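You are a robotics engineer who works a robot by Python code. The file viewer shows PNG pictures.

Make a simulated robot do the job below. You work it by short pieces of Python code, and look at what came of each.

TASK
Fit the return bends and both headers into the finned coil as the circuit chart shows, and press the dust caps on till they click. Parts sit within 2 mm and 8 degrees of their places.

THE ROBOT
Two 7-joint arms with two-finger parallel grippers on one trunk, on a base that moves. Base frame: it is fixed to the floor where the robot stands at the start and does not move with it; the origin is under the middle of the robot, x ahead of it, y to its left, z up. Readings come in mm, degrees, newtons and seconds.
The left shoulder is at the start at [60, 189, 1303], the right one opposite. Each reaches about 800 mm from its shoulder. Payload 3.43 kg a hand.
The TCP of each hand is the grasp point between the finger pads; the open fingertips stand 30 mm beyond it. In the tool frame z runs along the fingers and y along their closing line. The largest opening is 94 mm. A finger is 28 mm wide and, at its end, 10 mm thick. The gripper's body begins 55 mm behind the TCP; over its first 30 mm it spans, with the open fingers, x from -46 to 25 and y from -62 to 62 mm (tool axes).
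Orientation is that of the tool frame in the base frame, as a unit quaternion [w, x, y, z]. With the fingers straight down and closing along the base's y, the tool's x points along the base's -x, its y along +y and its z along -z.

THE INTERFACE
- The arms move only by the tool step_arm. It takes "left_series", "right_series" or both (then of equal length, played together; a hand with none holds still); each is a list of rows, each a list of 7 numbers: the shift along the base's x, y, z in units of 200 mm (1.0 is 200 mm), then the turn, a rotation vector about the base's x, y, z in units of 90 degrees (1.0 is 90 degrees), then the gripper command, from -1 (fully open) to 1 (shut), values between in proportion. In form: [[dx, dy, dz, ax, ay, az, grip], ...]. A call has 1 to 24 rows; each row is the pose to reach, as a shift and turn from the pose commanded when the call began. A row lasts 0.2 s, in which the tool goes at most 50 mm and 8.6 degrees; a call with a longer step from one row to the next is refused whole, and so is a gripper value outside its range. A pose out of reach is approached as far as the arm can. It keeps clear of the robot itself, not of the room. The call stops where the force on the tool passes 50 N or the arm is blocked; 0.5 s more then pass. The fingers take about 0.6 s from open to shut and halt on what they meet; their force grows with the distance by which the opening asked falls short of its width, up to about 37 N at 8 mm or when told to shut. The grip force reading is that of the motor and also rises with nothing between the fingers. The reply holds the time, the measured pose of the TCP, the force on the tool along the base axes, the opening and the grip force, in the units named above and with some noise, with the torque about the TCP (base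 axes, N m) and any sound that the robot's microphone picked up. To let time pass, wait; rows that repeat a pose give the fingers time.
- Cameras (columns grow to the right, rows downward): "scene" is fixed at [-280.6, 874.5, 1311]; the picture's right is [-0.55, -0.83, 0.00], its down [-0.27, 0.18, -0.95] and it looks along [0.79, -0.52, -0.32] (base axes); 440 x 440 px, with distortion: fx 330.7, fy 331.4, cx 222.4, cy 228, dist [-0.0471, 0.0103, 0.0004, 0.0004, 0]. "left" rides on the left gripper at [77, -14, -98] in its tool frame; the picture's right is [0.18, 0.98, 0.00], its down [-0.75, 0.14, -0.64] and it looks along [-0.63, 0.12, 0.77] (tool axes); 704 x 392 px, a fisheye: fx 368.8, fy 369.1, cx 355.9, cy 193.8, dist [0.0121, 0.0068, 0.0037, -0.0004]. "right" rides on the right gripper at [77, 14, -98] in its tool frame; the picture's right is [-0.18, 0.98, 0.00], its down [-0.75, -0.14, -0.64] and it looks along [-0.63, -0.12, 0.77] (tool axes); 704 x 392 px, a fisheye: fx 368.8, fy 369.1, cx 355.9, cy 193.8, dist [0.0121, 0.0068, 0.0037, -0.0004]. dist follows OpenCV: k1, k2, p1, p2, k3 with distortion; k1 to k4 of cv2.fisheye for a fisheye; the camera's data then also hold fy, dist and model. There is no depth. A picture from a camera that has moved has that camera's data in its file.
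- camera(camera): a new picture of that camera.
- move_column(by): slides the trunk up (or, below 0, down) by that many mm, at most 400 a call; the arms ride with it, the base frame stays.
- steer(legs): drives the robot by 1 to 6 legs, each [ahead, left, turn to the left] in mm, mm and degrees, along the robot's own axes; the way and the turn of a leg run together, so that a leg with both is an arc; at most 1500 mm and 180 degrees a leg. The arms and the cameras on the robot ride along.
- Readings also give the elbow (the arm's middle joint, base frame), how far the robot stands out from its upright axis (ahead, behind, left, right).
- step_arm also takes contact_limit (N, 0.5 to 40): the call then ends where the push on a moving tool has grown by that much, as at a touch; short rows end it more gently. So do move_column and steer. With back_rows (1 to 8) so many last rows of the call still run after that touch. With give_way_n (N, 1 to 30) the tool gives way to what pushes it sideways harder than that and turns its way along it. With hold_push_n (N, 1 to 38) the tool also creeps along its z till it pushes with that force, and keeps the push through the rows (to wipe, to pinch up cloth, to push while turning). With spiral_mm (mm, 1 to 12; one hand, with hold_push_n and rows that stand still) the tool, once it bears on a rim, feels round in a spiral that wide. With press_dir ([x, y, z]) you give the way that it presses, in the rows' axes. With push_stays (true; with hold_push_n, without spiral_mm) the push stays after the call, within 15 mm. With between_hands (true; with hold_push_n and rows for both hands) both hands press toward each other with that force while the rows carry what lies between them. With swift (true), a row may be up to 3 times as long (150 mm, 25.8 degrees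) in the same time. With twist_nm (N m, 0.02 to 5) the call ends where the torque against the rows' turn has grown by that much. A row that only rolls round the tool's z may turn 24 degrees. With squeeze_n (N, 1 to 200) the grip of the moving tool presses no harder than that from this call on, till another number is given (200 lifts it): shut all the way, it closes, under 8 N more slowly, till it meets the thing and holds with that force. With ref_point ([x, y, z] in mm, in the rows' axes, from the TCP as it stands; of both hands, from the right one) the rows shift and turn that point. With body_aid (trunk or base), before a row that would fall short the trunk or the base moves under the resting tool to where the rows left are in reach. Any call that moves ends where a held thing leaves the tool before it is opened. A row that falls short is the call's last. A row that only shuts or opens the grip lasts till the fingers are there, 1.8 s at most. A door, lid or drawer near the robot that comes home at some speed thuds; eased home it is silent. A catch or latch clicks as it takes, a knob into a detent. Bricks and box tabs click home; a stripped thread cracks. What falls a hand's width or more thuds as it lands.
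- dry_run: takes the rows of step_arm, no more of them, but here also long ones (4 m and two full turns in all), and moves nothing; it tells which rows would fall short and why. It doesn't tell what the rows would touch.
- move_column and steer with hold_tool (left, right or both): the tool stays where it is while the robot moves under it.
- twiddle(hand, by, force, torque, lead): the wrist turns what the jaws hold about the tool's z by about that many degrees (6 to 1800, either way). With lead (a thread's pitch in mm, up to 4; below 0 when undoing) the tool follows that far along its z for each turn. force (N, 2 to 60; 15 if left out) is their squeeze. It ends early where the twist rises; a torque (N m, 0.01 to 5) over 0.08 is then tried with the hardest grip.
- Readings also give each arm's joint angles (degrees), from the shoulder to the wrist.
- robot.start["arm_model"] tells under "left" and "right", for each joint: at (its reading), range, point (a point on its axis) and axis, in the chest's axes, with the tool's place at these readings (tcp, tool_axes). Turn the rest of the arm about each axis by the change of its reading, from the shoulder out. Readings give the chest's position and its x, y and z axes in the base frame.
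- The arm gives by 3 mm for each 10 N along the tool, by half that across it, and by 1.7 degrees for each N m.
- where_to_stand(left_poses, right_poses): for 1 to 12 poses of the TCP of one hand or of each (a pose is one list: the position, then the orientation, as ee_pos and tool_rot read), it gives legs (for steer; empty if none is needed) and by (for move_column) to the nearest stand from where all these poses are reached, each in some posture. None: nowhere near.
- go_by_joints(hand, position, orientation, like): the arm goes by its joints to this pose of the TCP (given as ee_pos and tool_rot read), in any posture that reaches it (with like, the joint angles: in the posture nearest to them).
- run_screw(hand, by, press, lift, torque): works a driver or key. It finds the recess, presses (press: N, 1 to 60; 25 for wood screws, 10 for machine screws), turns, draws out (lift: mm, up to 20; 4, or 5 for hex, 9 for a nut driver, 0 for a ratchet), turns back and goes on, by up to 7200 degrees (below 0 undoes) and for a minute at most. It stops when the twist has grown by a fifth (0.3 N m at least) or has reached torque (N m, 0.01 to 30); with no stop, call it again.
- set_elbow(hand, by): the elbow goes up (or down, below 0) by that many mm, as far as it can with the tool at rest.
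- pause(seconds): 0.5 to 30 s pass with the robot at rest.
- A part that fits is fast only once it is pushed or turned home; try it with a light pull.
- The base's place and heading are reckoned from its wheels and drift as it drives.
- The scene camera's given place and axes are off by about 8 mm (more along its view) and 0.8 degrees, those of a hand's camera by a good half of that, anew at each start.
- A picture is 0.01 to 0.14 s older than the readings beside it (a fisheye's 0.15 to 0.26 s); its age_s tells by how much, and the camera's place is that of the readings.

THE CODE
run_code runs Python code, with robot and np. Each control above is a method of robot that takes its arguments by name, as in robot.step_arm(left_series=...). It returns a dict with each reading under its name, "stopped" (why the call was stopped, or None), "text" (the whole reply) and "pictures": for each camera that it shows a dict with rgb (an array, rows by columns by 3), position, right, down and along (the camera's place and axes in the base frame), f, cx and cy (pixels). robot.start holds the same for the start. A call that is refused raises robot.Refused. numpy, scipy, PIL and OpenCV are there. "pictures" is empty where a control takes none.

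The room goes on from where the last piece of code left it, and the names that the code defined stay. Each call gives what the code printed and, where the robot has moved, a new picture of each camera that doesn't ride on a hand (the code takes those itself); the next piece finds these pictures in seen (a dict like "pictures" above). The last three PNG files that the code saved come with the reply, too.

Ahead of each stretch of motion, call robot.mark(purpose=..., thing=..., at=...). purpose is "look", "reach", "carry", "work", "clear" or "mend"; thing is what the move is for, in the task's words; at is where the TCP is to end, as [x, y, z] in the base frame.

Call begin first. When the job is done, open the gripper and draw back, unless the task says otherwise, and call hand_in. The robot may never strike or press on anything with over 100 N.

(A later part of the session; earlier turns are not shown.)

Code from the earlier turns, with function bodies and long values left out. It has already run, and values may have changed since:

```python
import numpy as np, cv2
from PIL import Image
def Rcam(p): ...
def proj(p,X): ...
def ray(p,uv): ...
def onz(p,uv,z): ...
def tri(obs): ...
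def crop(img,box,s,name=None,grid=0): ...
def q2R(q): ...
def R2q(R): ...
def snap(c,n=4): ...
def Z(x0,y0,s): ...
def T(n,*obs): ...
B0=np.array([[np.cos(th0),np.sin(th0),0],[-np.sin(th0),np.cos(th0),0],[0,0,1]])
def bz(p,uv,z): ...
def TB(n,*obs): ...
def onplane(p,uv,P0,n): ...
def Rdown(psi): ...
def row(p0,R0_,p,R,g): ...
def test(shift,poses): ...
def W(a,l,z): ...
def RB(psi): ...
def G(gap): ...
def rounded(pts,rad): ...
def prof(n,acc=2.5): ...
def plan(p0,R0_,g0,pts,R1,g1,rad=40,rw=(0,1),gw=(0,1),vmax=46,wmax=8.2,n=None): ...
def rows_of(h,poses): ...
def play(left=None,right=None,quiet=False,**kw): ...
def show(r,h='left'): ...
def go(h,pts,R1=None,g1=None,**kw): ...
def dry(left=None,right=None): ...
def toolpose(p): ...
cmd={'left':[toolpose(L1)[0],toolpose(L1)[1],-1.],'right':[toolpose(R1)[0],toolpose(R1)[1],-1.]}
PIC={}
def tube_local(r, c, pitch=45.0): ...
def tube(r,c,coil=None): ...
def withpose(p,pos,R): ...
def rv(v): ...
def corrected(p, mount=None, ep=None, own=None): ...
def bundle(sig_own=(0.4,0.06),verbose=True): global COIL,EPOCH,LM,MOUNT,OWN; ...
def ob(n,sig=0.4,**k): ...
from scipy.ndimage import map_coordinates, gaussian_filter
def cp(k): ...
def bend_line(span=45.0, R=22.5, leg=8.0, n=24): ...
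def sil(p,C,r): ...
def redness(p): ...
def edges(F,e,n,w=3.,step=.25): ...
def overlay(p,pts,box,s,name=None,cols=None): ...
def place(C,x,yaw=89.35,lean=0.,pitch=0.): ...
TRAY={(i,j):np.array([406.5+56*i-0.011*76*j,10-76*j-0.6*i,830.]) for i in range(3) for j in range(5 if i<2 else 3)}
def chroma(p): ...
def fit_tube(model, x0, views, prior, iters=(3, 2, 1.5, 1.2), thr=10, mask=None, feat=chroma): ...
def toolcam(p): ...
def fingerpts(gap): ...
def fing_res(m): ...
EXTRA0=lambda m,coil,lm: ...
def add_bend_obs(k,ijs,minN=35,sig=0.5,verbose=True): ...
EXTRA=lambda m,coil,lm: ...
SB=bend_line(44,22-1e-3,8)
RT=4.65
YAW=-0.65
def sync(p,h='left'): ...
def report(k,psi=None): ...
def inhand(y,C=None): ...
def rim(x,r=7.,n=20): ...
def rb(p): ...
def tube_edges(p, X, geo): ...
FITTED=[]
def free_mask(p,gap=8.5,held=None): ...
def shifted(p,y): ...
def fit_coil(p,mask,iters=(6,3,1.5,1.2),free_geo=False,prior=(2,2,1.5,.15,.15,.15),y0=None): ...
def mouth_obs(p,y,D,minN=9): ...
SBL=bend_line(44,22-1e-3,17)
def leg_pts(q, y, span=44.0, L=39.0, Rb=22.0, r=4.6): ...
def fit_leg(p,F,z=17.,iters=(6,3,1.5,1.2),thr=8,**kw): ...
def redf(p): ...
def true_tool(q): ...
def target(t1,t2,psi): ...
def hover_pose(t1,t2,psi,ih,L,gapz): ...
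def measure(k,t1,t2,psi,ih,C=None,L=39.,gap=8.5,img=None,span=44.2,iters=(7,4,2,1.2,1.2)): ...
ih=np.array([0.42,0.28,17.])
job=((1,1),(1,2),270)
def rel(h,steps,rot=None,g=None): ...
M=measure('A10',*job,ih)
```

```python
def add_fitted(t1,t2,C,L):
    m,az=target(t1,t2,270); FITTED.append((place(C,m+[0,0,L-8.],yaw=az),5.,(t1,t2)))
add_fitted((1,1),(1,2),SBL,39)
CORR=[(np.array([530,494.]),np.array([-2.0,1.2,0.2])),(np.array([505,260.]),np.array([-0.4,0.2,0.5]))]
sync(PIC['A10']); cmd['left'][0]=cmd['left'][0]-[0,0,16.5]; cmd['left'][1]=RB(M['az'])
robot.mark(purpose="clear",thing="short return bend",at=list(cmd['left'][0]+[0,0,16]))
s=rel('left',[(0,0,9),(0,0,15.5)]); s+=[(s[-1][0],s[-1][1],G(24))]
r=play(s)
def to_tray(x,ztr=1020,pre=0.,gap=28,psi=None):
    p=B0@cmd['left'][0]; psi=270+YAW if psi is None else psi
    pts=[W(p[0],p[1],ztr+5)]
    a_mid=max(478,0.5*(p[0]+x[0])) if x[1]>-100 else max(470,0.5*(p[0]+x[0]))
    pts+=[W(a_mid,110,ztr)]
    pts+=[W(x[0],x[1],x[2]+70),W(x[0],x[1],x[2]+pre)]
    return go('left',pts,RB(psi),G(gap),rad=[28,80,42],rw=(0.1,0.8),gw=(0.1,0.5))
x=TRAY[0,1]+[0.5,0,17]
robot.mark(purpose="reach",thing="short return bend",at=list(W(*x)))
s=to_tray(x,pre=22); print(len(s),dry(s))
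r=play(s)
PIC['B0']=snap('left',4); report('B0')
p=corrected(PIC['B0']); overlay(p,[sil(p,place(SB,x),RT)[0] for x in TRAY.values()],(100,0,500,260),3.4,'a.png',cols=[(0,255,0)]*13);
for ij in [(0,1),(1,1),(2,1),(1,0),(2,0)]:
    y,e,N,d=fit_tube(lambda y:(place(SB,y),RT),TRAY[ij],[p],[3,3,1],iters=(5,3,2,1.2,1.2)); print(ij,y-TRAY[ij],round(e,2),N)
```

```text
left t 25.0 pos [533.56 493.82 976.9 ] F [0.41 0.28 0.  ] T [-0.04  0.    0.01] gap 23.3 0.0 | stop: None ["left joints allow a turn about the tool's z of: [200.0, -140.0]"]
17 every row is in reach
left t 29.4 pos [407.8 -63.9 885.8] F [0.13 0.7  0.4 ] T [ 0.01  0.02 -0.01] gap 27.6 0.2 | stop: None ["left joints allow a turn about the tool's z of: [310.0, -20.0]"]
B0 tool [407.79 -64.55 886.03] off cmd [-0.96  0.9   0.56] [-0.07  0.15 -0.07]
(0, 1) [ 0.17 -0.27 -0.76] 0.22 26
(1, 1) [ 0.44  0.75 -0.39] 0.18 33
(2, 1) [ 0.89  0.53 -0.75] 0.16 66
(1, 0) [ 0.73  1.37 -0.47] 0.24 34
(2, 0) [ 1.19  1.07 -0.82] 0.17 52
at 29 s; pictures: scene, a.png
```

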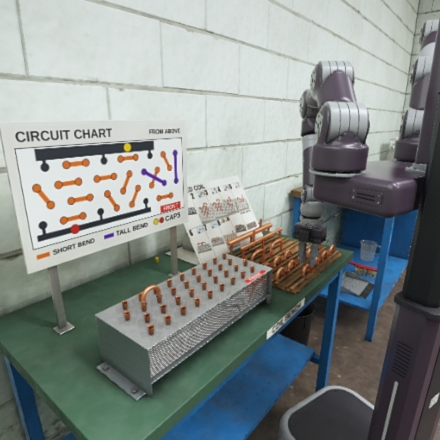

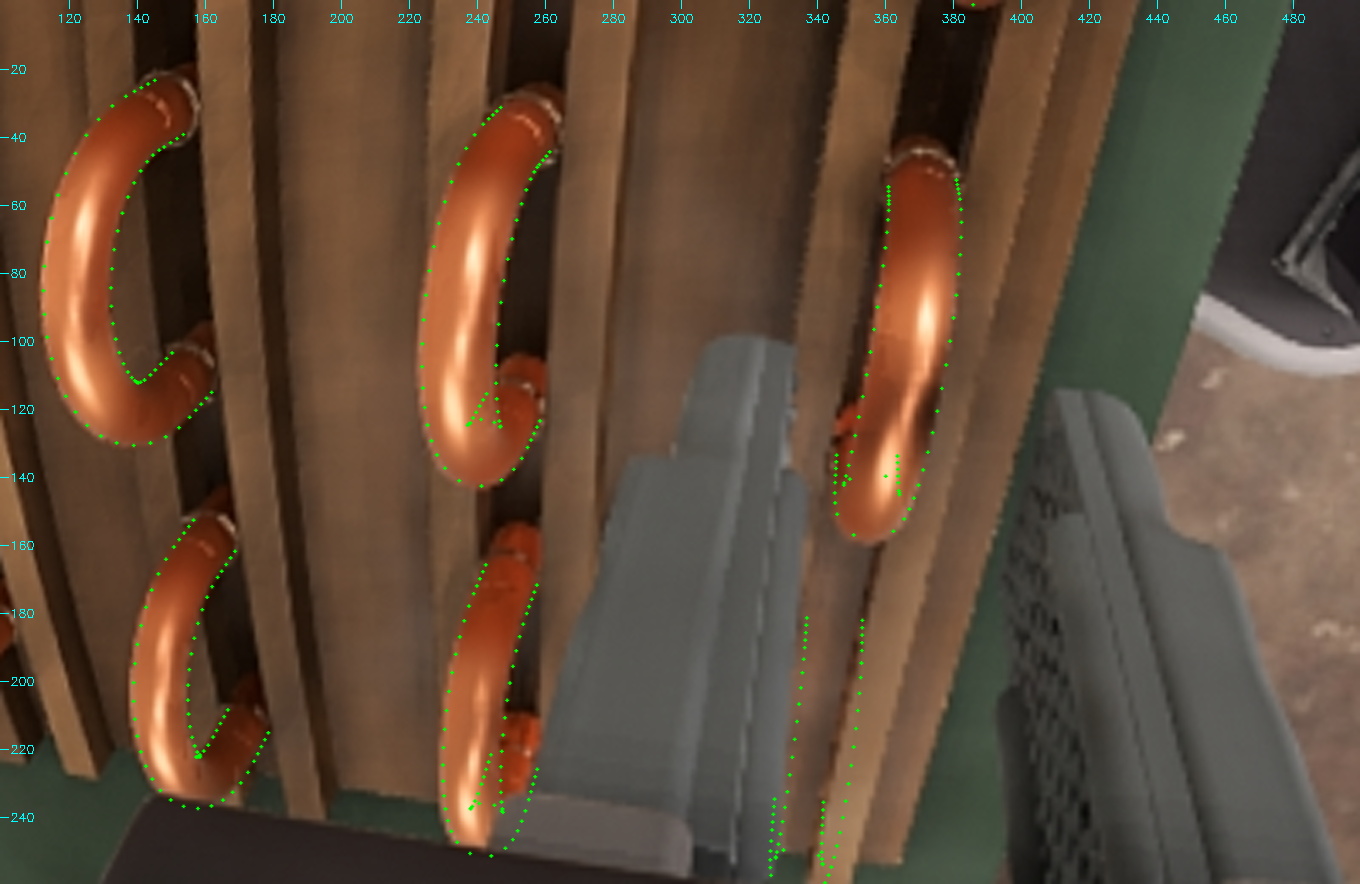

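```python
CNT=[0]
def shot(tag,h='left',n=3):
    CNT[0]+=1; k='%s%d'%(tag,CNT[0]); PIC[k]=snap(h,n); return k
def grip_rows(s): return s+[(s[-1][0],s[-1][1],1.)]
def after_pick(r,zc,**kw):
    k=shot('P'); p=PIC[k]; t,R=toolpose(p); z=(B0@t)[2]-zc
    y,e,n1,n2,tt=fit_leg(p,redf(p),z=z,thr=5,**kw); ih=np.array([y[0]-0.13,y[1]+0.04,z])
    print(k,'in hand',ih,'rms %.2f'%e,n1,n2,'gap',r['left_finger_gap'],'off cmd',B0@(t-cmd['left'][0]))
    ok=7.3<r['left_finger_gap']<10 and n1>=9 and e<0.6 and abs(y[0])<3 and abs(y[1])<1.2
    cmd['left'][0]=0.5*(cmd['left'][0]+t)
    return ih,ok,k,tt
def corr_at(x):
    w=np.array([1/(np.linalg.norm(c[0]-x[:2])+30)**3 for c in CORR]); return (w[:,None]*np.array([c[1] for c in CORR])).sum(0)/w.sum()
def to_coil(job,ih,L=39.,ztr=1042,gapz=6.5):
    x,az=hover_pose(*job,ih,L,gapz); x=x-corr_at(x); p=B0@cmd['left'][0]
    a_mid=max(478,0.5*(p[0]+x[0]))
    pts=[W(p[0],p[1],p[2]+75),W(a_mid,max(40,p[1]+60),ztr),W(x[0],x[1],ztr),W(*x)]
    return go('left',pts,RB(az),rad=[45,70,min(36,ztr-x[2]-12)],rw=(0.12,0.9)),x
def carry(job,ih,thing="short return bend",C=None,L=39.,ztr=1042,img='a.png',gap=8.5,span=44.2):
    s,x=to_coil(job,ih,L,ztr); d=dry(s)
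    if 'every row' not in d: print(d); return None
    robot.mark(purpose="carry",thing=thing,at=list(W(x[0],x[1],x[2]-14.5)))
    r=play(s,quiet=True)
    if r['stopped']: show(r); return None
    k=shot('H'); M=measure(k,*job,ih,C=C,L=L,img=img,gap=gap,span=span); M['k']=k; M['F0']=B0@np.array(r['left_ft_force'])
    tg=B0@toolpose(PIC[k])[0]; CORR.append((M['t'][:2],M['t']-tg))
    cmd['left'][0]=0.5*(cmd['left'][0]+B0.T@tg)
    return M
def insert(job,ih,M,thing="short return bend",C=None,L=39.,img='b.png',gap=8.5,lim=9,span=44.2):
    e=M['err'].copy(); z=e[2]
    robot.mark(purpose="work",thing=thing,at=list(W(M['t'][0]+e[0],M['t'][1]+e[1],M['t'][2]+z-8)))
    zs=[z*0.3,z*0.75,z-2,z-5.5,z-8.5,z-11,z-13,z-15]
    r=play(rel('left',[(e[0],e[1],q) for q in zs],rot=[0,0,M['rot'][2]]),contact_limit=lim,quiet=True)
    k=shot('I'); M2=measure(k,*job,ih,C=C,L=L,img=img,gap=gap,span=span); M2['k']=k
    print('   F',B0@np.array(r['left_ft_force']),'T',B0@np.array(r['left_ft_torque']),(r['stopped'] or 'no stop')[:32],'DEPTH %.1f'%M2['err'][2], [x for x in r['text'].split('\n') if 'sound' in x or 'heard' in x])
    t,R=toolpose(PIC[k]); F=np.array(r['left_ft_force']); cmd['left'][0]=t-F*[0.15,0.15,0.45]; M2['r']=r
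    return M2
sync(PIC['B0'])
x=TRAY[0,1]+[0.5,0.3,16.5]
r=play(grip_rows(go('left',[W(*x)],RB(270+YAW),G(22),n=3)))
ih,ok,k,tt=after_pick(r,846.2); print(ok)
job=((0,1),(0,2),270)
if ok: M=carry(job,ih)
```

```text
left t 30.7 pos [409.35 -63.68 863.3 ] F [-0.44  1.2   0.1 ] T [-0.   -0.01 -0.01] gap 9.0 37.1 | stop: None ["left joints allow a turn about the tool's z of: [310.0, -30.0]"]
P1 in hand [-0.11  0.28 16.  ] rms 0.30 10 16 gap 9.0 off cmd [-0.69  0.4  -0.77]
True
H2 fit [-1.94  2.23 -0.44  0.02  0.15  0.  ] rms 0.28 N 193 tubes 11 | tips to mouths [-2.21 -2.28 -6.32] turn [ 0.04 -0.05  0.03]
at 35 s; pictures: scene, a.png
```

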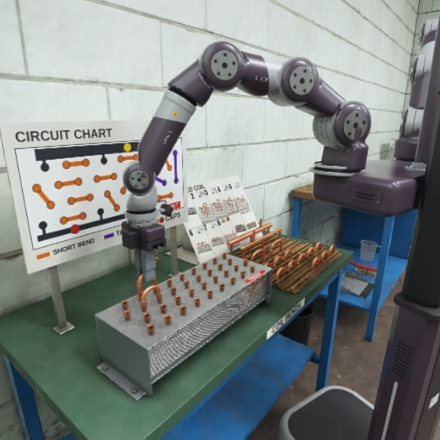

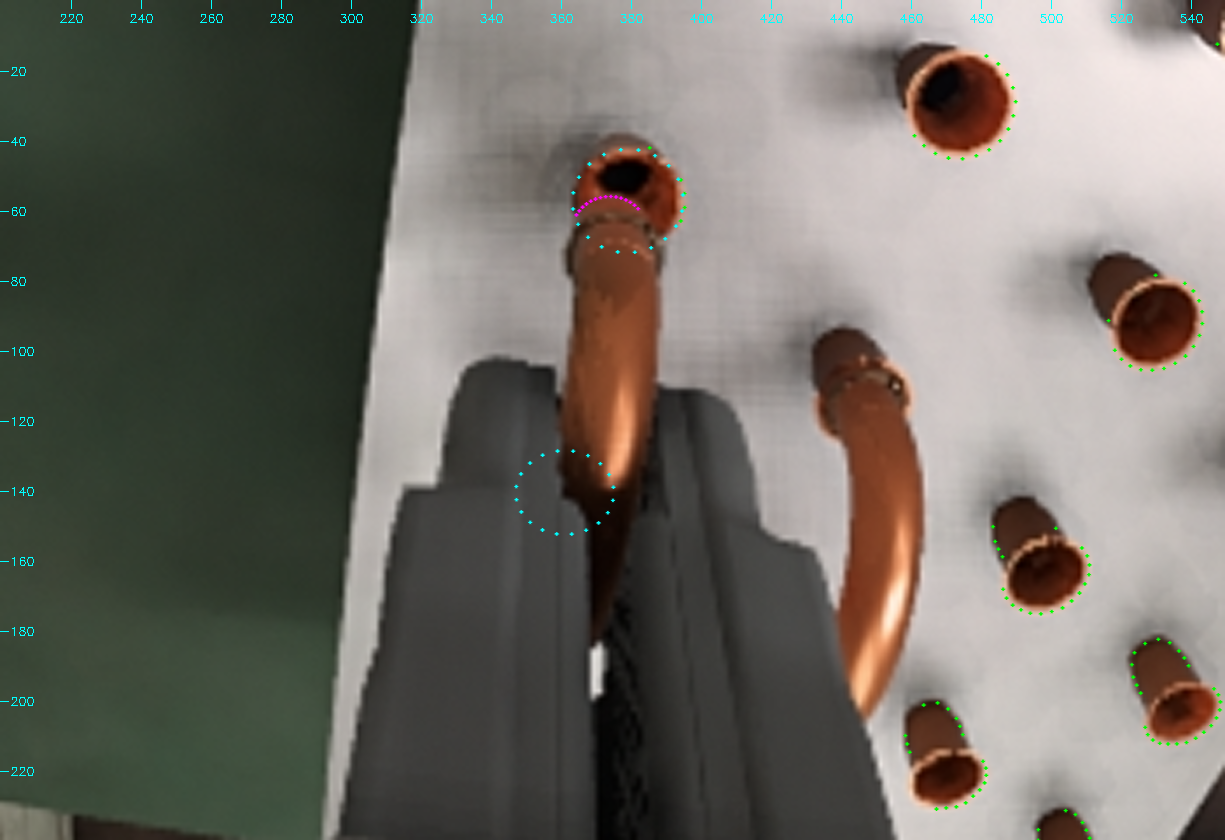

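```python
k=shot('H'); M_=measure(k,*job,ih)
M2=insert(job,ih,M_ | dict(k=k))
```

```text
H3 fit [-1.87  2.21 -0.6   0.03  0.19  0.01] rms 0.28 N 191 tubes 11 | tips to mouths [-2.19 -2.3  -6.19] turn [ 0.02 -0.09  0.03]
I4 fit [-1.81  1.02 -0.63 -0.16  0.14 -0.01] rms 0.30 N 172 tubes 10 | tips to mouths [-0.07  0.37  8.12] turn [ 0.08 -0.06  0.09]
   F [ 0.25  0.76 -0.6 ] T [ 0.02 -0.03  0.01] stopped in row 8 (left hand): th DEPTH 8.1 []
at 38 s; pictures: scene, b.png
```

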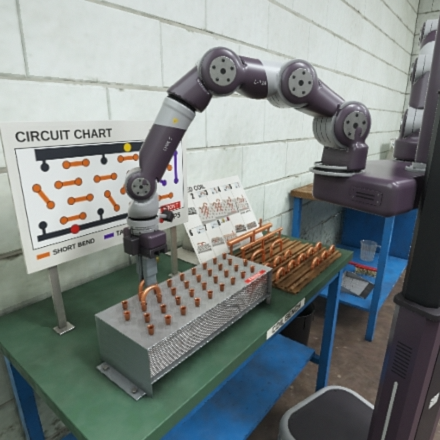

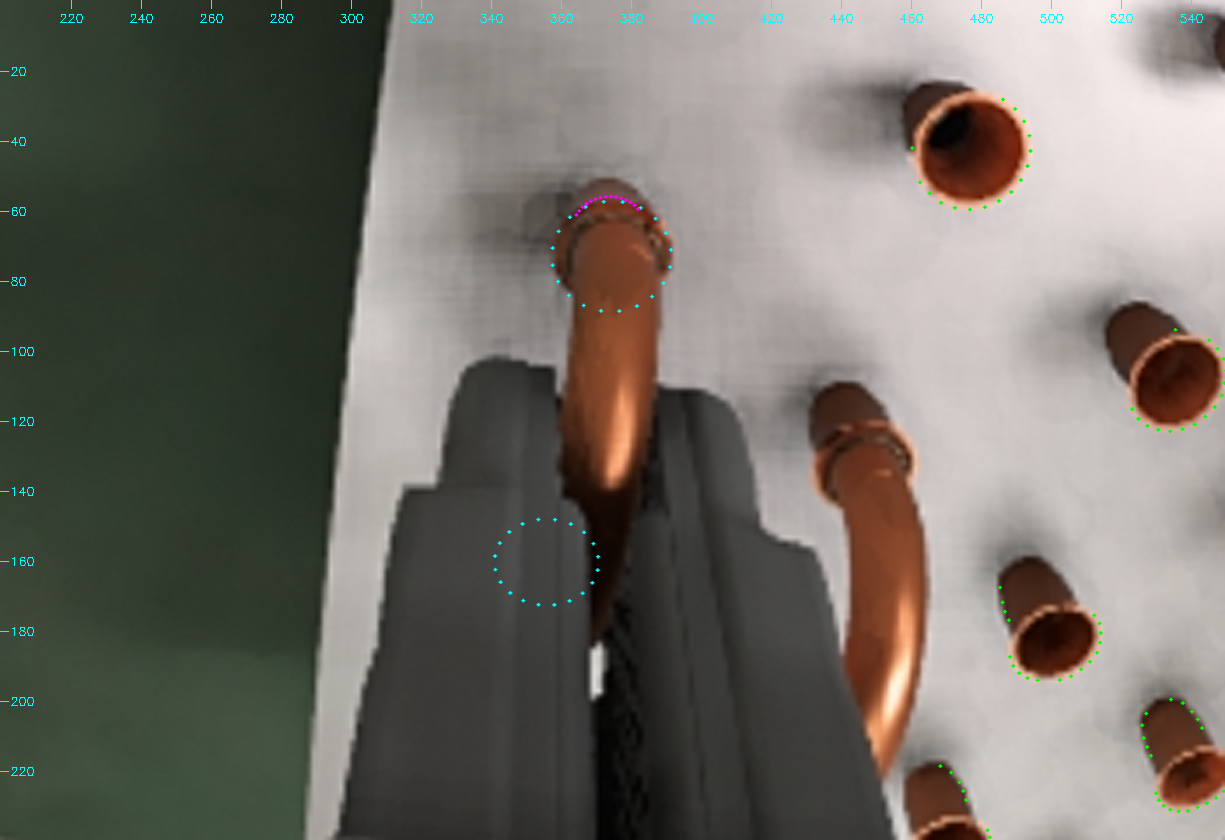

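```python
def release(thing="short return bend",gap=22):
    robot.mark(purpose="clear",thing=thing,at=list(cmd['left'][0]))
    return play(rel('left',[(0,0,0)],g=G(gap)),quiet=True)
def fetch(ij,thing="short return bend"):
    x=TRAY[ij]+[0.6,0.3,16.5]
    s=grip_rows(to_tray(x,gap=27)); d=dry(s)
    if 'every row' not in d: print(d); return None,False
    robot.mark(purpose="reach",thing=thing,at=list(W(*x)))
    r=play(s,quiet=True)
    if r['stopped']: show(r); return None,False
    ih,ok,k,tt=after_pick(r,846.2); print('   F',B0@np.array(r['left_ft_force']),len(s),'rows')
    overlay(PIC[k],[tt,leg_pts(toolcam(PIC[k]),ih)[0]],(330,35,420,135),5,'c.png')
    return ih,ok
add_fitted(*job[:2],SBL,39); release()
ih,ok=fetch((0,2)); job=((1,0),(2,0),210)
if ok: M=carry(job,ih)
```

```text
P5 in hand [-2.76 -0.39 14.79] rms 0.29 13 12 gap 8.6 off cmd [-0.64 -2.57 -1.88]
   F [-0.79 -0.16  1.5 ] 20 rows
H6 fit [-2.98  3.94 -0.4  -0.07  0.04 -0.07] rms 0.24 N 105 tubes 7 | tips to mouths [ 1.58 -0.35 -5.14] turn [0.08 0.09 0.1 ]
at 49 s; pictures: scene, c.png, a.png
```

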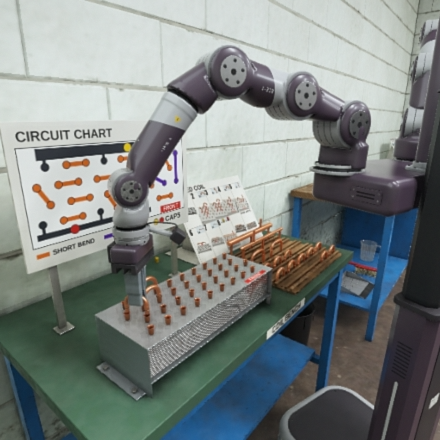

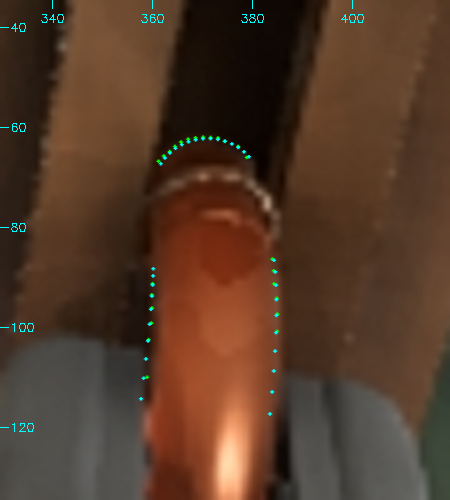

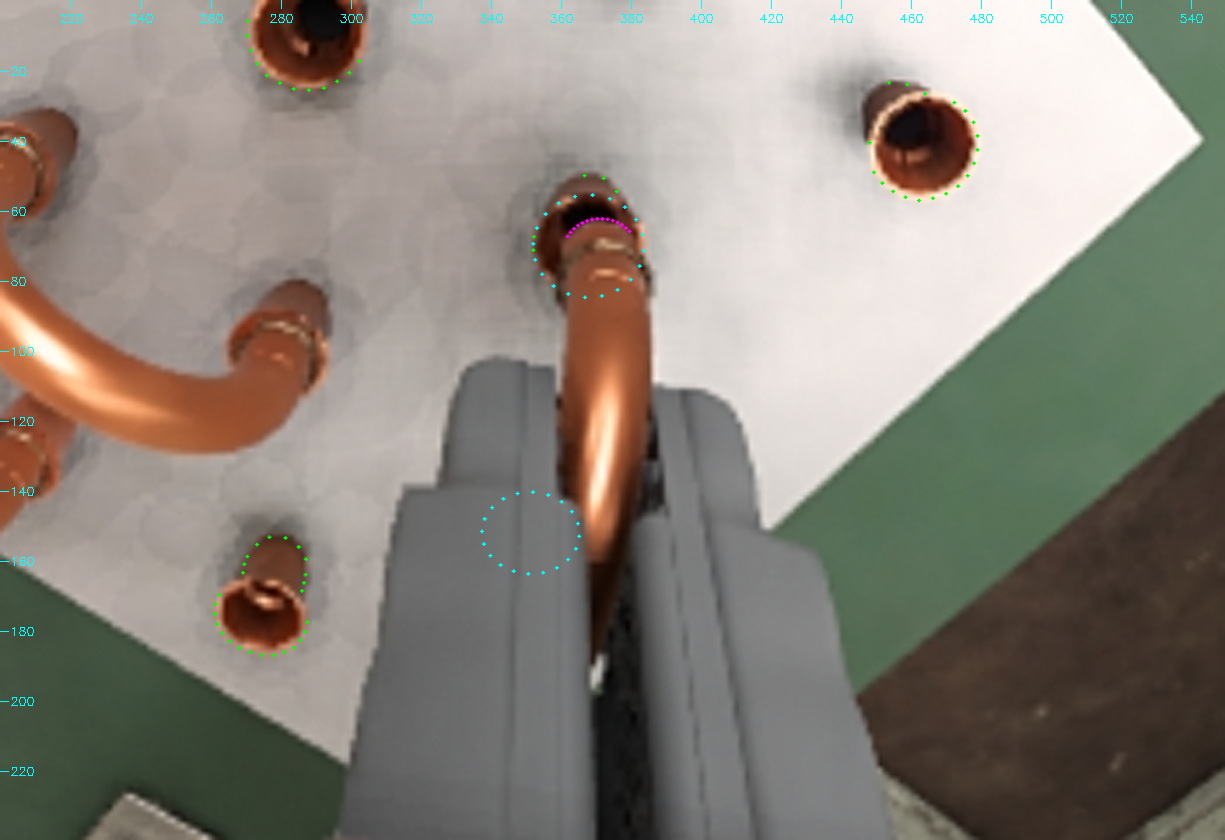

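```python
def refit_y(p,ih,**kw):
    q=toolcam(p); F=rb(p); sat=(p['rgb'][...,0]-p['rgb'][...,2])/(p['rgb'][...,0]+10); Fb=255-p['rgb'][...,2]; y=0.25
    for w in (2.5,1.5):
        e,n=leg_pts(q,[ih[0],y,ih[2]],**kw); e,n=e[15:],n[15:]; off,gm,ok=edges(Fb,e,n,w); t=e+n*off[:,None]; o=(t+3*n).round().astype(int)
        ok&=(gm>25)&(sat[o[:,1],o[:,0]]<0.2)&(p['rgb'][o[:,1],o[:,0],2]>110)
        L_=ok&(n[:,0]<0); R_=ok&(n[:,0]>0)
        if L_.sum()<3 or R_.sum()<3: return 0.25
        e2=leg_pts(q,[ih[0],y+1,ih[2]],**kw)[0][15:]; J=((e2-e)*n).sum(1); d=off/J
        y+=0.5*(np.median(d[L_])+np.median(d[R_]))
    return float(y)
print(refit_y(PIC['A4'],[.42,0,17]),refit_y(PIC['H2'],[-.11,0,16]),refit_y(PIC[M['k']],ih))
ih[1]=refit_y(PIC[M['k']],ih); k=M['k']; M=measure(k,*job,ih); M['k']=k
CORR=[(M['t'][:2],M['t']-B0@cmd['left'][0])]; print(CORR)
def carry(job,ih,thing="short return bend",C=None,L=39.,ztr=1042,img='a.png',gap=8.5,span=44.2,Rb=22.):
    ih[1]=0.25
    s,x=to_coil(job,ih,L,ztr); d=dry(s)
    if 'every row' not in d: print(d); return None
    robot.mark(purpose="carry",thing=thing,at=list(W(x[0],x[1],x[2]-14.5)))
    r=play(s,quiet=True)
    if r['stopped']: show(r); return None
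    k=shot('H'); ih[1]=refit_y(PIC[k],ih,span=span,L=L,Rb=Rb); print('   y in hand %.2f'%ih[1])
    M=measure(k,*job,ih,C=C,L=L,img=img,gap=gap,span=span); M['k']=k; M['F0']=B0@np.array(r['left_ft_force'])
    d=M['t']-B0@cmd['left'][0]; cmd['left'][0]=cmd['left'][0]+[0,0,d[2]*0.7]; d[2]=0; CORR.append((M['t'][:2],d))
    return M
def insert(job,ih,M,thing="short return bend",C=None,L=39.,img='b.png',gap=8.5,lim=9,span=44.2):
    e=M['err'].copy(); z=e[2]
    robot.mark(purpose="work",thing=thing,at=list(W(M['t'][0]+e[0],M['t'][1]+e[1],M['t'][2]+z-8)))
    zs=[z*0.3,z*0.75,z-2,z-5.5,z-8.5,z-11,z-13,z-15.5]
    s=rel('left',[(e[0],e[1],q) for q in zs],rot=[0,0,M['rot'][2]])
    r=play(s,contact_limit=lim,quiet=True)
    k=shot('I'); M2=measure(k,*job,ih,C=C,L=L,img=img,gap=gap,span=span); M2['k']=k
    print('   F',B0@np.array(r['left_ft_force']),'T',B0@np.array(r['left_ft_torque']),(r['stopped'] or 'no stop')[:32],'DEPTH %.1f'%M2['err'][2], [x for x in r['text'].split('\n') if 'sound' in x or 'heard' in x])
    if r['stopped']: cmd['left'][0]=np.r_[s[-1][0][:2],M2['t'][2]-max(0,r['left_ft_force'][2])*0.45]
    M2['r']=r
    return M2
M2=insert(job,ih,M)
```

```text
0.18101248367722836 0.40720688784935505 0.08045096208268533
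H6 fit [-2.97  3.93 -0.39 -0.07  0.04 -0.07] rms 0.24 N 107 tubes 7 | tips to mouths [ 1.8  -0.75 -5.14] turn [0.07 0.08 0.1 ]
[(array([507.62, 549.36]), array([-3.33,  2.81, -0.9 ]))]
I7 fit [-1.79  0.73 -0.48 -0.02  0.27 -0.07] rms 0.30 N 99 tubes 6 | tips to mouths [0.61 0.5  7.25] turn [-0.38 -0.31  0.07]
   F [-1.99  0.35  1.8 ] T [0.07 0.14 0.03] stopped in row 8 (left hand): th DEPTH 7.2 []
at 51 s; pictures: scene, b.png
```

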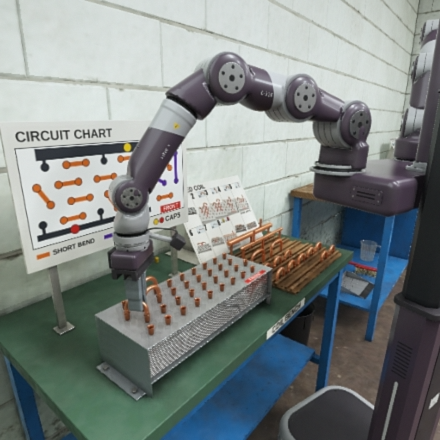

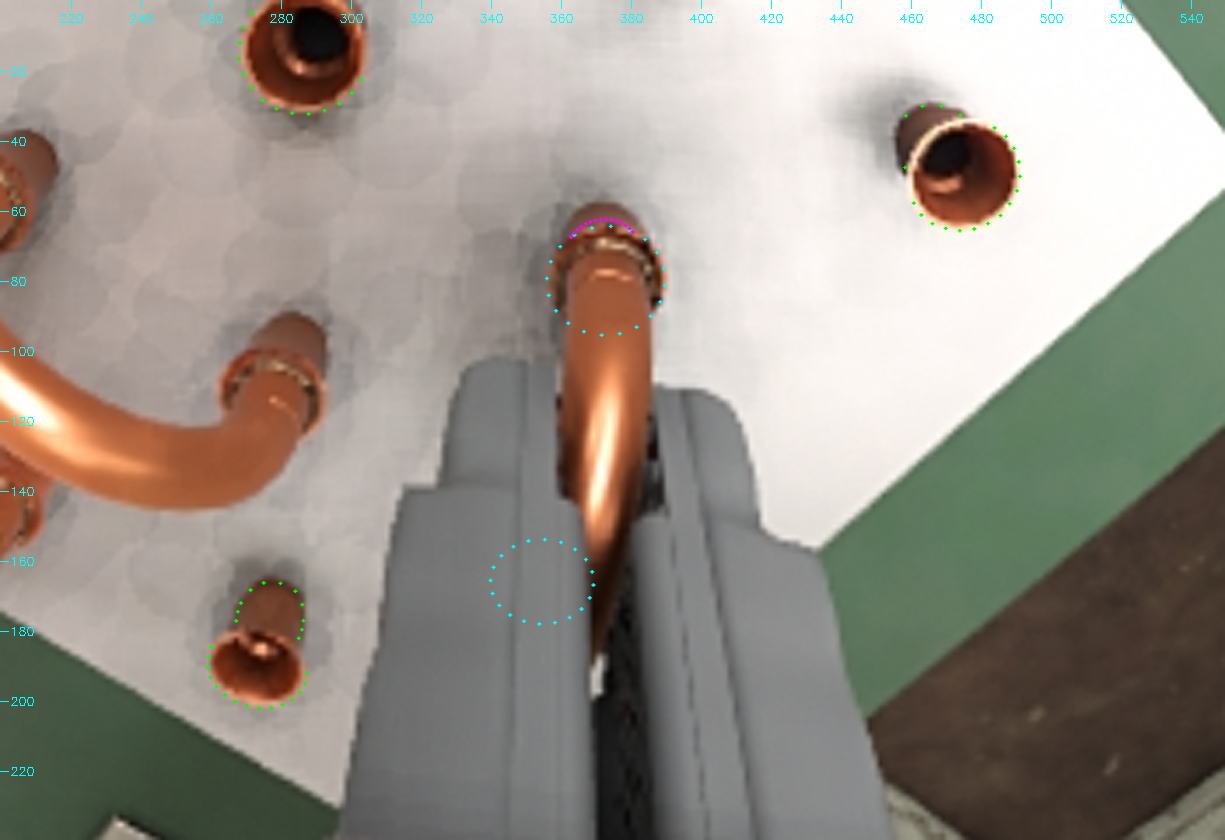

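```python
TOFF=np.array([-0.5,-1.4,0.])
def after_pick(r,x,zc,**kw):
    global TOFF
    k=shot('P'); p=PIC[k]; t,R=toolpose(p); t=B0@t; z=t[2]-zc
    y,e,n1,n2,tt=fit_leg(p,redf(p),z=z,thr=5,**kw); ih=np.array([y[0]-0.13,y[1]+0.04,z])
    d=t-B0@cmd['left'][0]
    print(k,'in hand',ih,'rms %.2f'%e,n1,n2,'gap',r['left_finger_gap'],'off cmd',d)
    ok=7.3<r['left_finger_gap']<10 and n1>=8 and e<0.6 and abs(y[0])<4 and abs(y[1])<1.5
    if ok: TOFF=TOFF+0.5*np.array([d[0]-TOFF[0],ih[0],0])
    cmd['left'][0]=cmd['left'][0]+[0,0,0.6*d[2]]
    return ih,ok,k,tt
def grip_rows(s): return s+[s[-1],(s[-1][0],s[-1][1],1.)]
def fetch(ij,thing="short return bend"):
    x=TRAY[ij]+[0.6,0.3,16.5]-TOFF
    s=grip_rows(to_tray(x,gap=27)); d=dry(s)
    if 'every row' not in d: print(d); return None,False
    robot.mark(purpose="reach",thing=thing,at=list(W(*x)))
    r=play(s,quiet=True)
    if r['stopped']: show(r); return None,False
    ih,ok,k,tt=after_pick(r,x,846.2); print('   F',B0@np.array(r['left_ft_force']),len(s),'rows')
    overlay(PIC[k],[tt,leg_pts(toolcam(PIC[k]),ih)[0]],(330,35,420,135),5,'c.png')
    return ih,ok
def good(M): return M is not None and M['N']>=50 and M['e']<0.45 and np.abs(M['err'][:2]).max()<5 and -10<M['err'][2]<-3 and abs(M['rot'][2])<1
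def cycle(ij,newjob):
    global job,ih,M,M2
    assert M2['err'][2]>6.5
    add_fitted(*job[:2],SBL,39); release(); M2=dict(err=[0,0,0])
    job=newjob; ih,ok=fetch(ij)
    if not ok: print('PICK?'); return False
    M=carry(job,ih)
    if not good(M): print('HOVER?'); return False
    M2=insert(job,ih,M); return M2['err'][2]>6.5
print(cycle((0,3),((2,1),(2,2),270)))
```

```text
P8 in hand [-1.    0.97 18.27] rms 0.29 5 14 gap 8.5 off cmd [-0.31  1.51  1.72]
   F [ 0.5  -1.01  3.1 ] 24 rows
PICK?
False
at 58 s; pictures: scene, c.png
```

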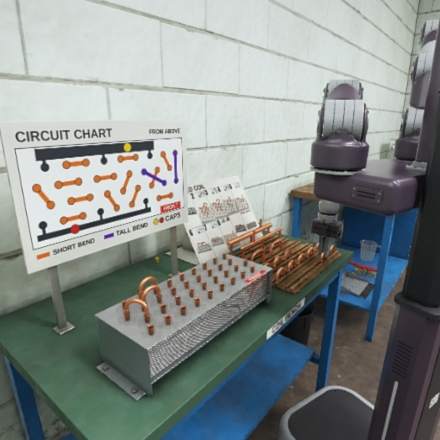

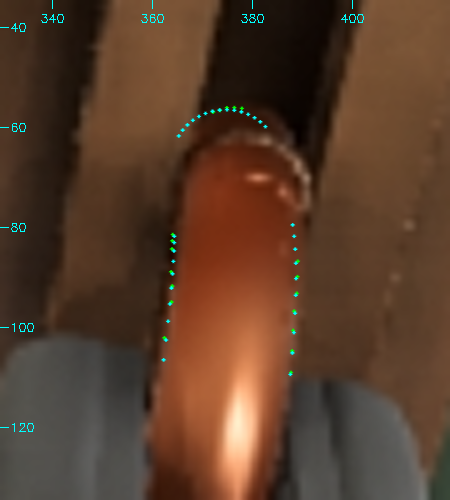

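```python
k='P8'; p=PIC[k]
def logR(p): return gaussian_filter(np.log(p['rgb'][...,0]+6)*40,0.4)
for F in (redf(p),logR(p)):
    y,e,n1,n2,tt=fit_leg(p,F,z=18.27,thr=2.5); print(y,e,n1,n2)
def tip_x_hover(p,ih,**kw):
    q=toolcam(p); F=logR(p); x=ih[0]
    for w in (3,1.5):
        e,n=leg_pts(q,[x,ih[1],ih[2]],**kw); e,n=e[:15],n[:15]; off,gm,ok=edges(F,e,n,w); ok&=gm>15
        if ok.sum()<3: return None,ok.sum()
        J=((leg_pts(q,[x+1,ih[1],ih[2]],**kw)[0][:15]-e)*n).sum(1); x+=np.median((off/J)[ok])
    return x,ok.sum()
print(tip_x_hover(PIC['A4'],[.42,.18,17]),tip_x_hover(PIC['H2'],[-.11,.4,16]),tip_x_hover(PIC['H6'],[-2.76,.08,14.79]))
pp=dict(p); pp['rgb']=255*(p['rgb']/255)**0.55
overlay(pp,[tt],(345,40,405,125),10,'a.png');
```

```text
[-0.91  0.91] 0.31983743381167484 5 13
[-0.49  1.18] 0.36930446577766296 7 15
(np.float64(0.9234201934656364), np.int64(11)) (np.float64(0.7298818841046515), np.int64(8)) (np.float64(-2.0596221522379174), np.int64(9))
at 58 s; pictures: a.png
```

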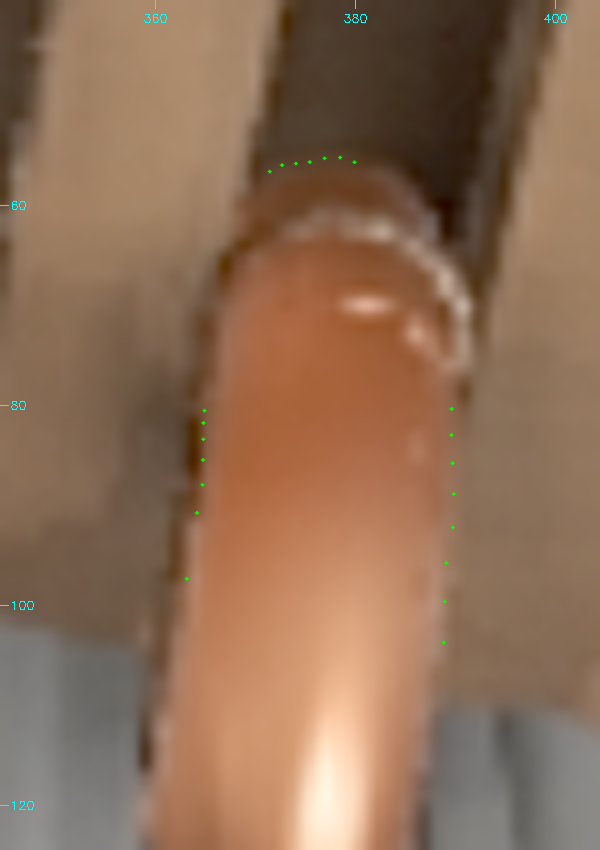

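```python
def carry(job,ih,thing="short return bend",C=None,L=39.,ztr=1042,img='a.png',gap=8.5,span=44.2,Rb=22.):
    ih[1]=0.25
    s,x=to_coil(job,ih,L,ztr); d=dry(s)
    if 'every row' not in d: print(d); return None
    robot.mark(purpose="carry",thing=thing,at=list(W(x[0],x[1],x[2]-14.5)))
    r=play(s,quiet=True)
    if r['stopped']: show(r); return None
    k=shot('H'); kw=dict(span=span,L=L,Rb=Rb); ih[1]=refit_y(PIC[k],ih,**kw); xh,n=tip_x_hover(PIC[k],ih,**kw)
    print('   y in hand %.2f'%ih[1],'x pick %.2f'%ih[0],'x hover',None if xh is None else round(xh-.68,2),n)
    if xh is not None and n>=5 and abs(xh-.68-ih[0])<1.2: ih[0]=0.5*(ih[0]+xh-.68)
    M=measure(k,*job,ih,C=C,L=L,img=img,gap=gap,span=span); M['k']=k; M['F0']=B0@np.array(r['left_ft_force'])
    d=M['t']-B0@cmd['left'][0]; cmd['left'][0]=cmd['left'][0]+[0,0,d[2]*0.7]; d[2]=0; CORR.append((M['t'][:2],d))
    return M
ih=np.array([-0.8,0.25,17.8]); TOFF=np.array([0.2,-1.6,0])
M=carry(job,ih)
if good(M): M2=insert(job,ih,M)
```

```text
y in hand 0.89 x pick -0.80 x hover -1.06 12
H9 fit [-2.43  1.95  0.09  0.05  0.14  0.04] rms 0.23 N 71 tubes 4 | tips to mouths [ 0.2   1.02 -6.17] turn [-0.11 -0.15 -0.23]
I10 fit [-0.61  1.05 -1.83  0.02  0.23  0.07] rms 0.25 N 76 tubes 4 | tips to mouths [-0.62 -0.5   9.39] turn [-0.07 -0.18  0.23]
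   F [ 0.03 -0.85  3.  ] T [ 0.03 -0.   -0.01] stopped in row 8 (left hand): th DEPTH 9.4 []
at 65 s; pictures: scene, a.png, b.png
```

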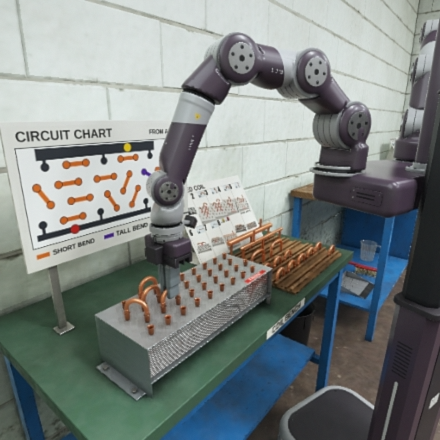

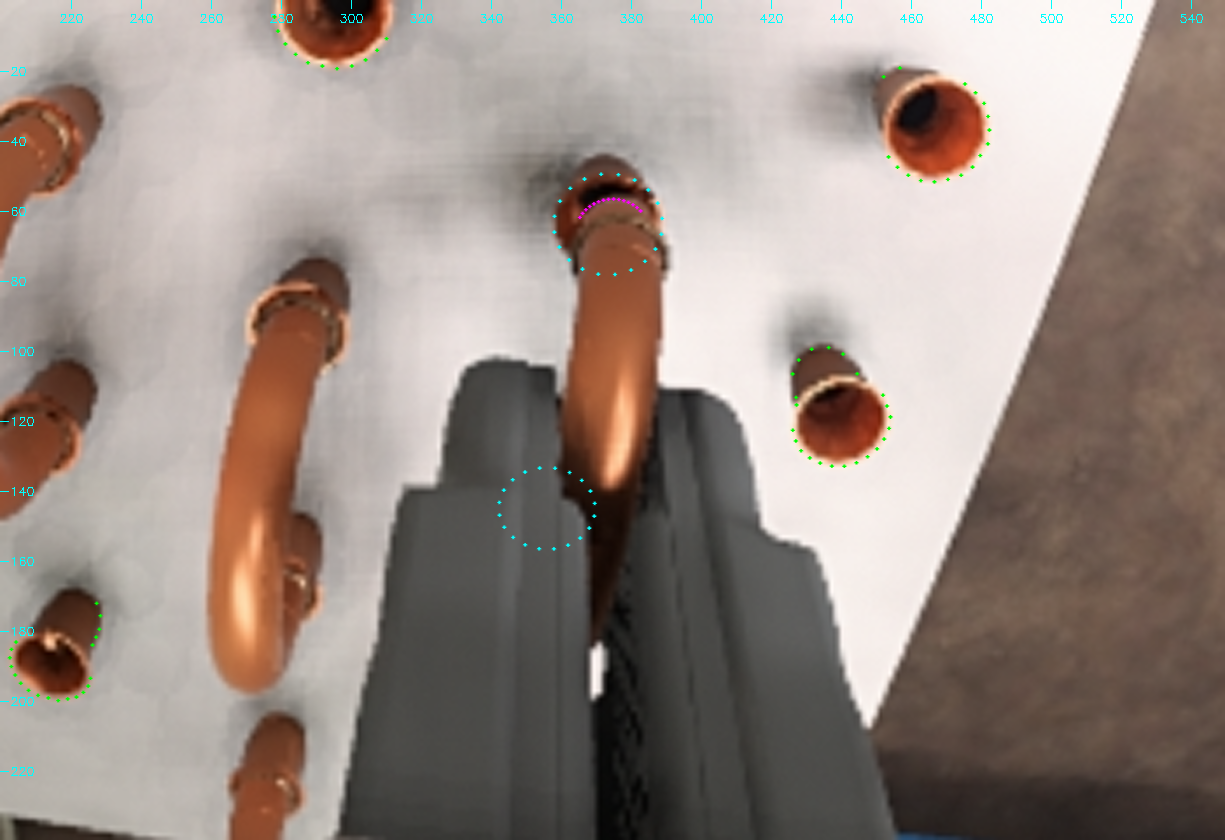

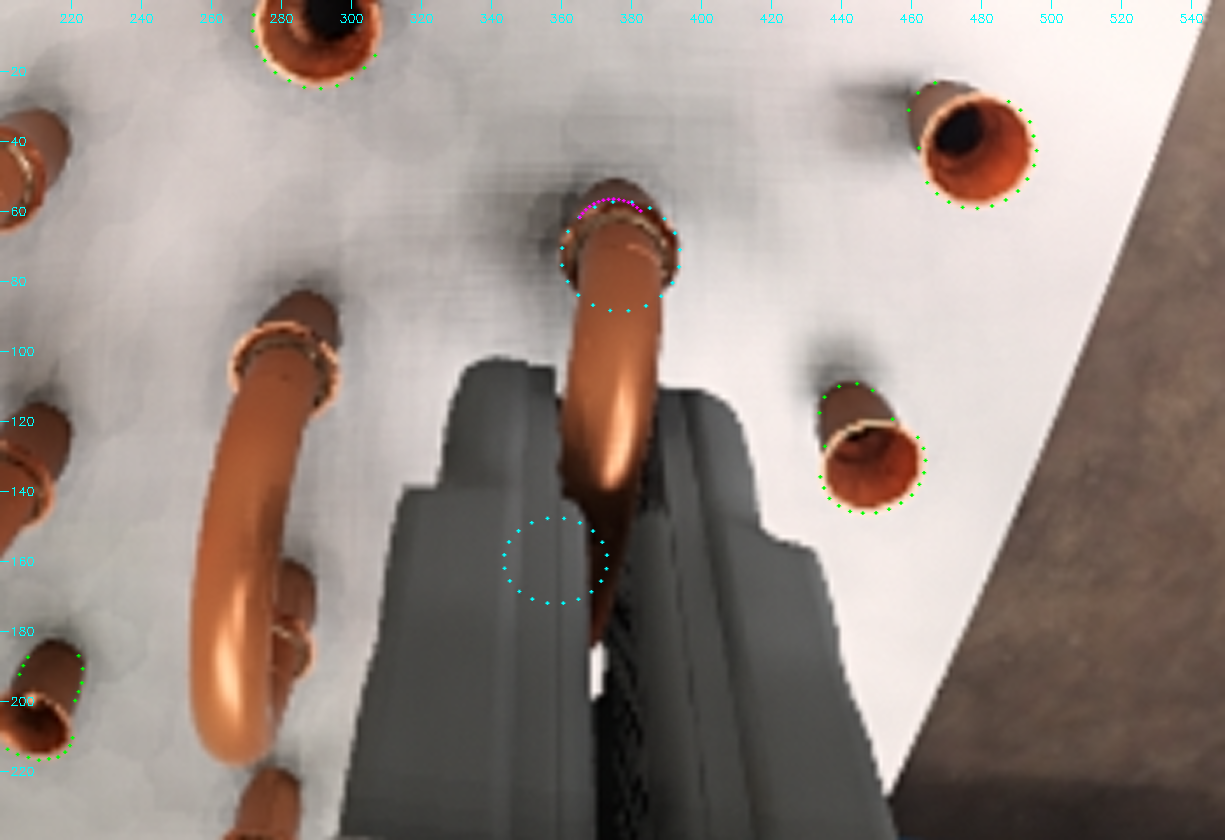

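```python
s=open('coil.py').read()
s=s.replace("used={t for f in FITTED for t in f[2]}","used=set()").replace("for C,r,_ in FITTED: line(p,C,r)","for C,r,_ in FITTED: line(p,C[C[:,2]>COIL[2]+2],r-0.5)")
s=s.replace("GEO=dict(rm=6.8,rb=5.5,h=17.5)","GEO=dict(rm=7.1,rb=4.9,h=15.)").replace("FITTED=[] ","FITTED=globals().get('FITTED',[]) ")
open('coil.py','w').write(s); exec(s)
_=measure('H9',*job,ih); _=measure('I10',*job,ih,img='a.png')
_refit_y=refit_y
def refit_y(p,ih,**kw): return 0.25+(_refit_y(p,ih,**kw)-0.25)*1.7
def after_pick(r,x,zc,**kw):
    global TOFF
    k=shot('P'); p=PIC[k]; t,R=toolpose(p); t=B0@t; d=t-B0@cmd['left'][0]; z=t[2]-zc-0.3*d[2]
    y,e,n1,n2,tt=fit_leg(p,redf(p),z=z,thr=3,**kw); ih=np.array([y[0]-0.1,y[1]+0.04,z])
    print(k,'in hand',ih,'rms %.2f'%e,n1,n2,'gap',r['left_finger_gap'],'off cmd',d)
    ok=7.3<r['left_finger_gap']<10 and n1>=4 and e<0.6 and abs(y[0])<4 and abs(y[1])<1.5
    if ok: TOFF=TOFF+0.5*np.array([(ih[1]-0.28)*2,ih[0],0])
    cmd['left'][0]=cmd['left'][0]+[0,0,0.6*d[2]]
    return ih,ok,k,tt
print(cycle((0,4),((3,1),(3,2),270)))
```

```text
H9 fit [-2.62  2.   -0.    0.05  0.08  0.06] rms 0.25 N 109 tubes 8 | tips to mouths [ 0.27  0.95 -6.07] turn [-0.12 -0.09 -0.25]
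I10 fit [-0.76  1.17 -1.79 -0.02  0.17  0.08] rms 0.27 N 115 tubes 9 | tips to mouths [-0.6  -0.52  9.41] turn [-0.04 -0.13  0.21]
P11 in hand [ 0.98  0.15 17.23] rms 0.30 14 17 gap 8.7 off cmd [-2.83 -0.33  1.13]
   F [ 0.76 -0.25  0.4 ] 24 rows
   y in hand 0.21 x pick 0.98 x hover 0.63 11
H12 fit [-1.61  1.77 -0.14 -0.    0.01  0.08] rms 0.29 N 89 tubes 7 | tips to mouths [-0.05 -0.76 -7.39] turn [-0.08  0.14 -0.31]
I13 fit [-1.85  1.09  0.33 -0.05  0.06  0.  ] rms 0.27 N 78 tubes 6 | tips to mouths [-0.02  0.31  8.53] turn [-0.08  0.14  0.14]
   F [ 0.63 -0.    1.2 ] T [ 0.05 -0.03  0.  ] stopped in row 8 (left hand): th DEPTH 8.5 []
True
at 80 s; pictures: scene, c.png, a.png, b.png
```

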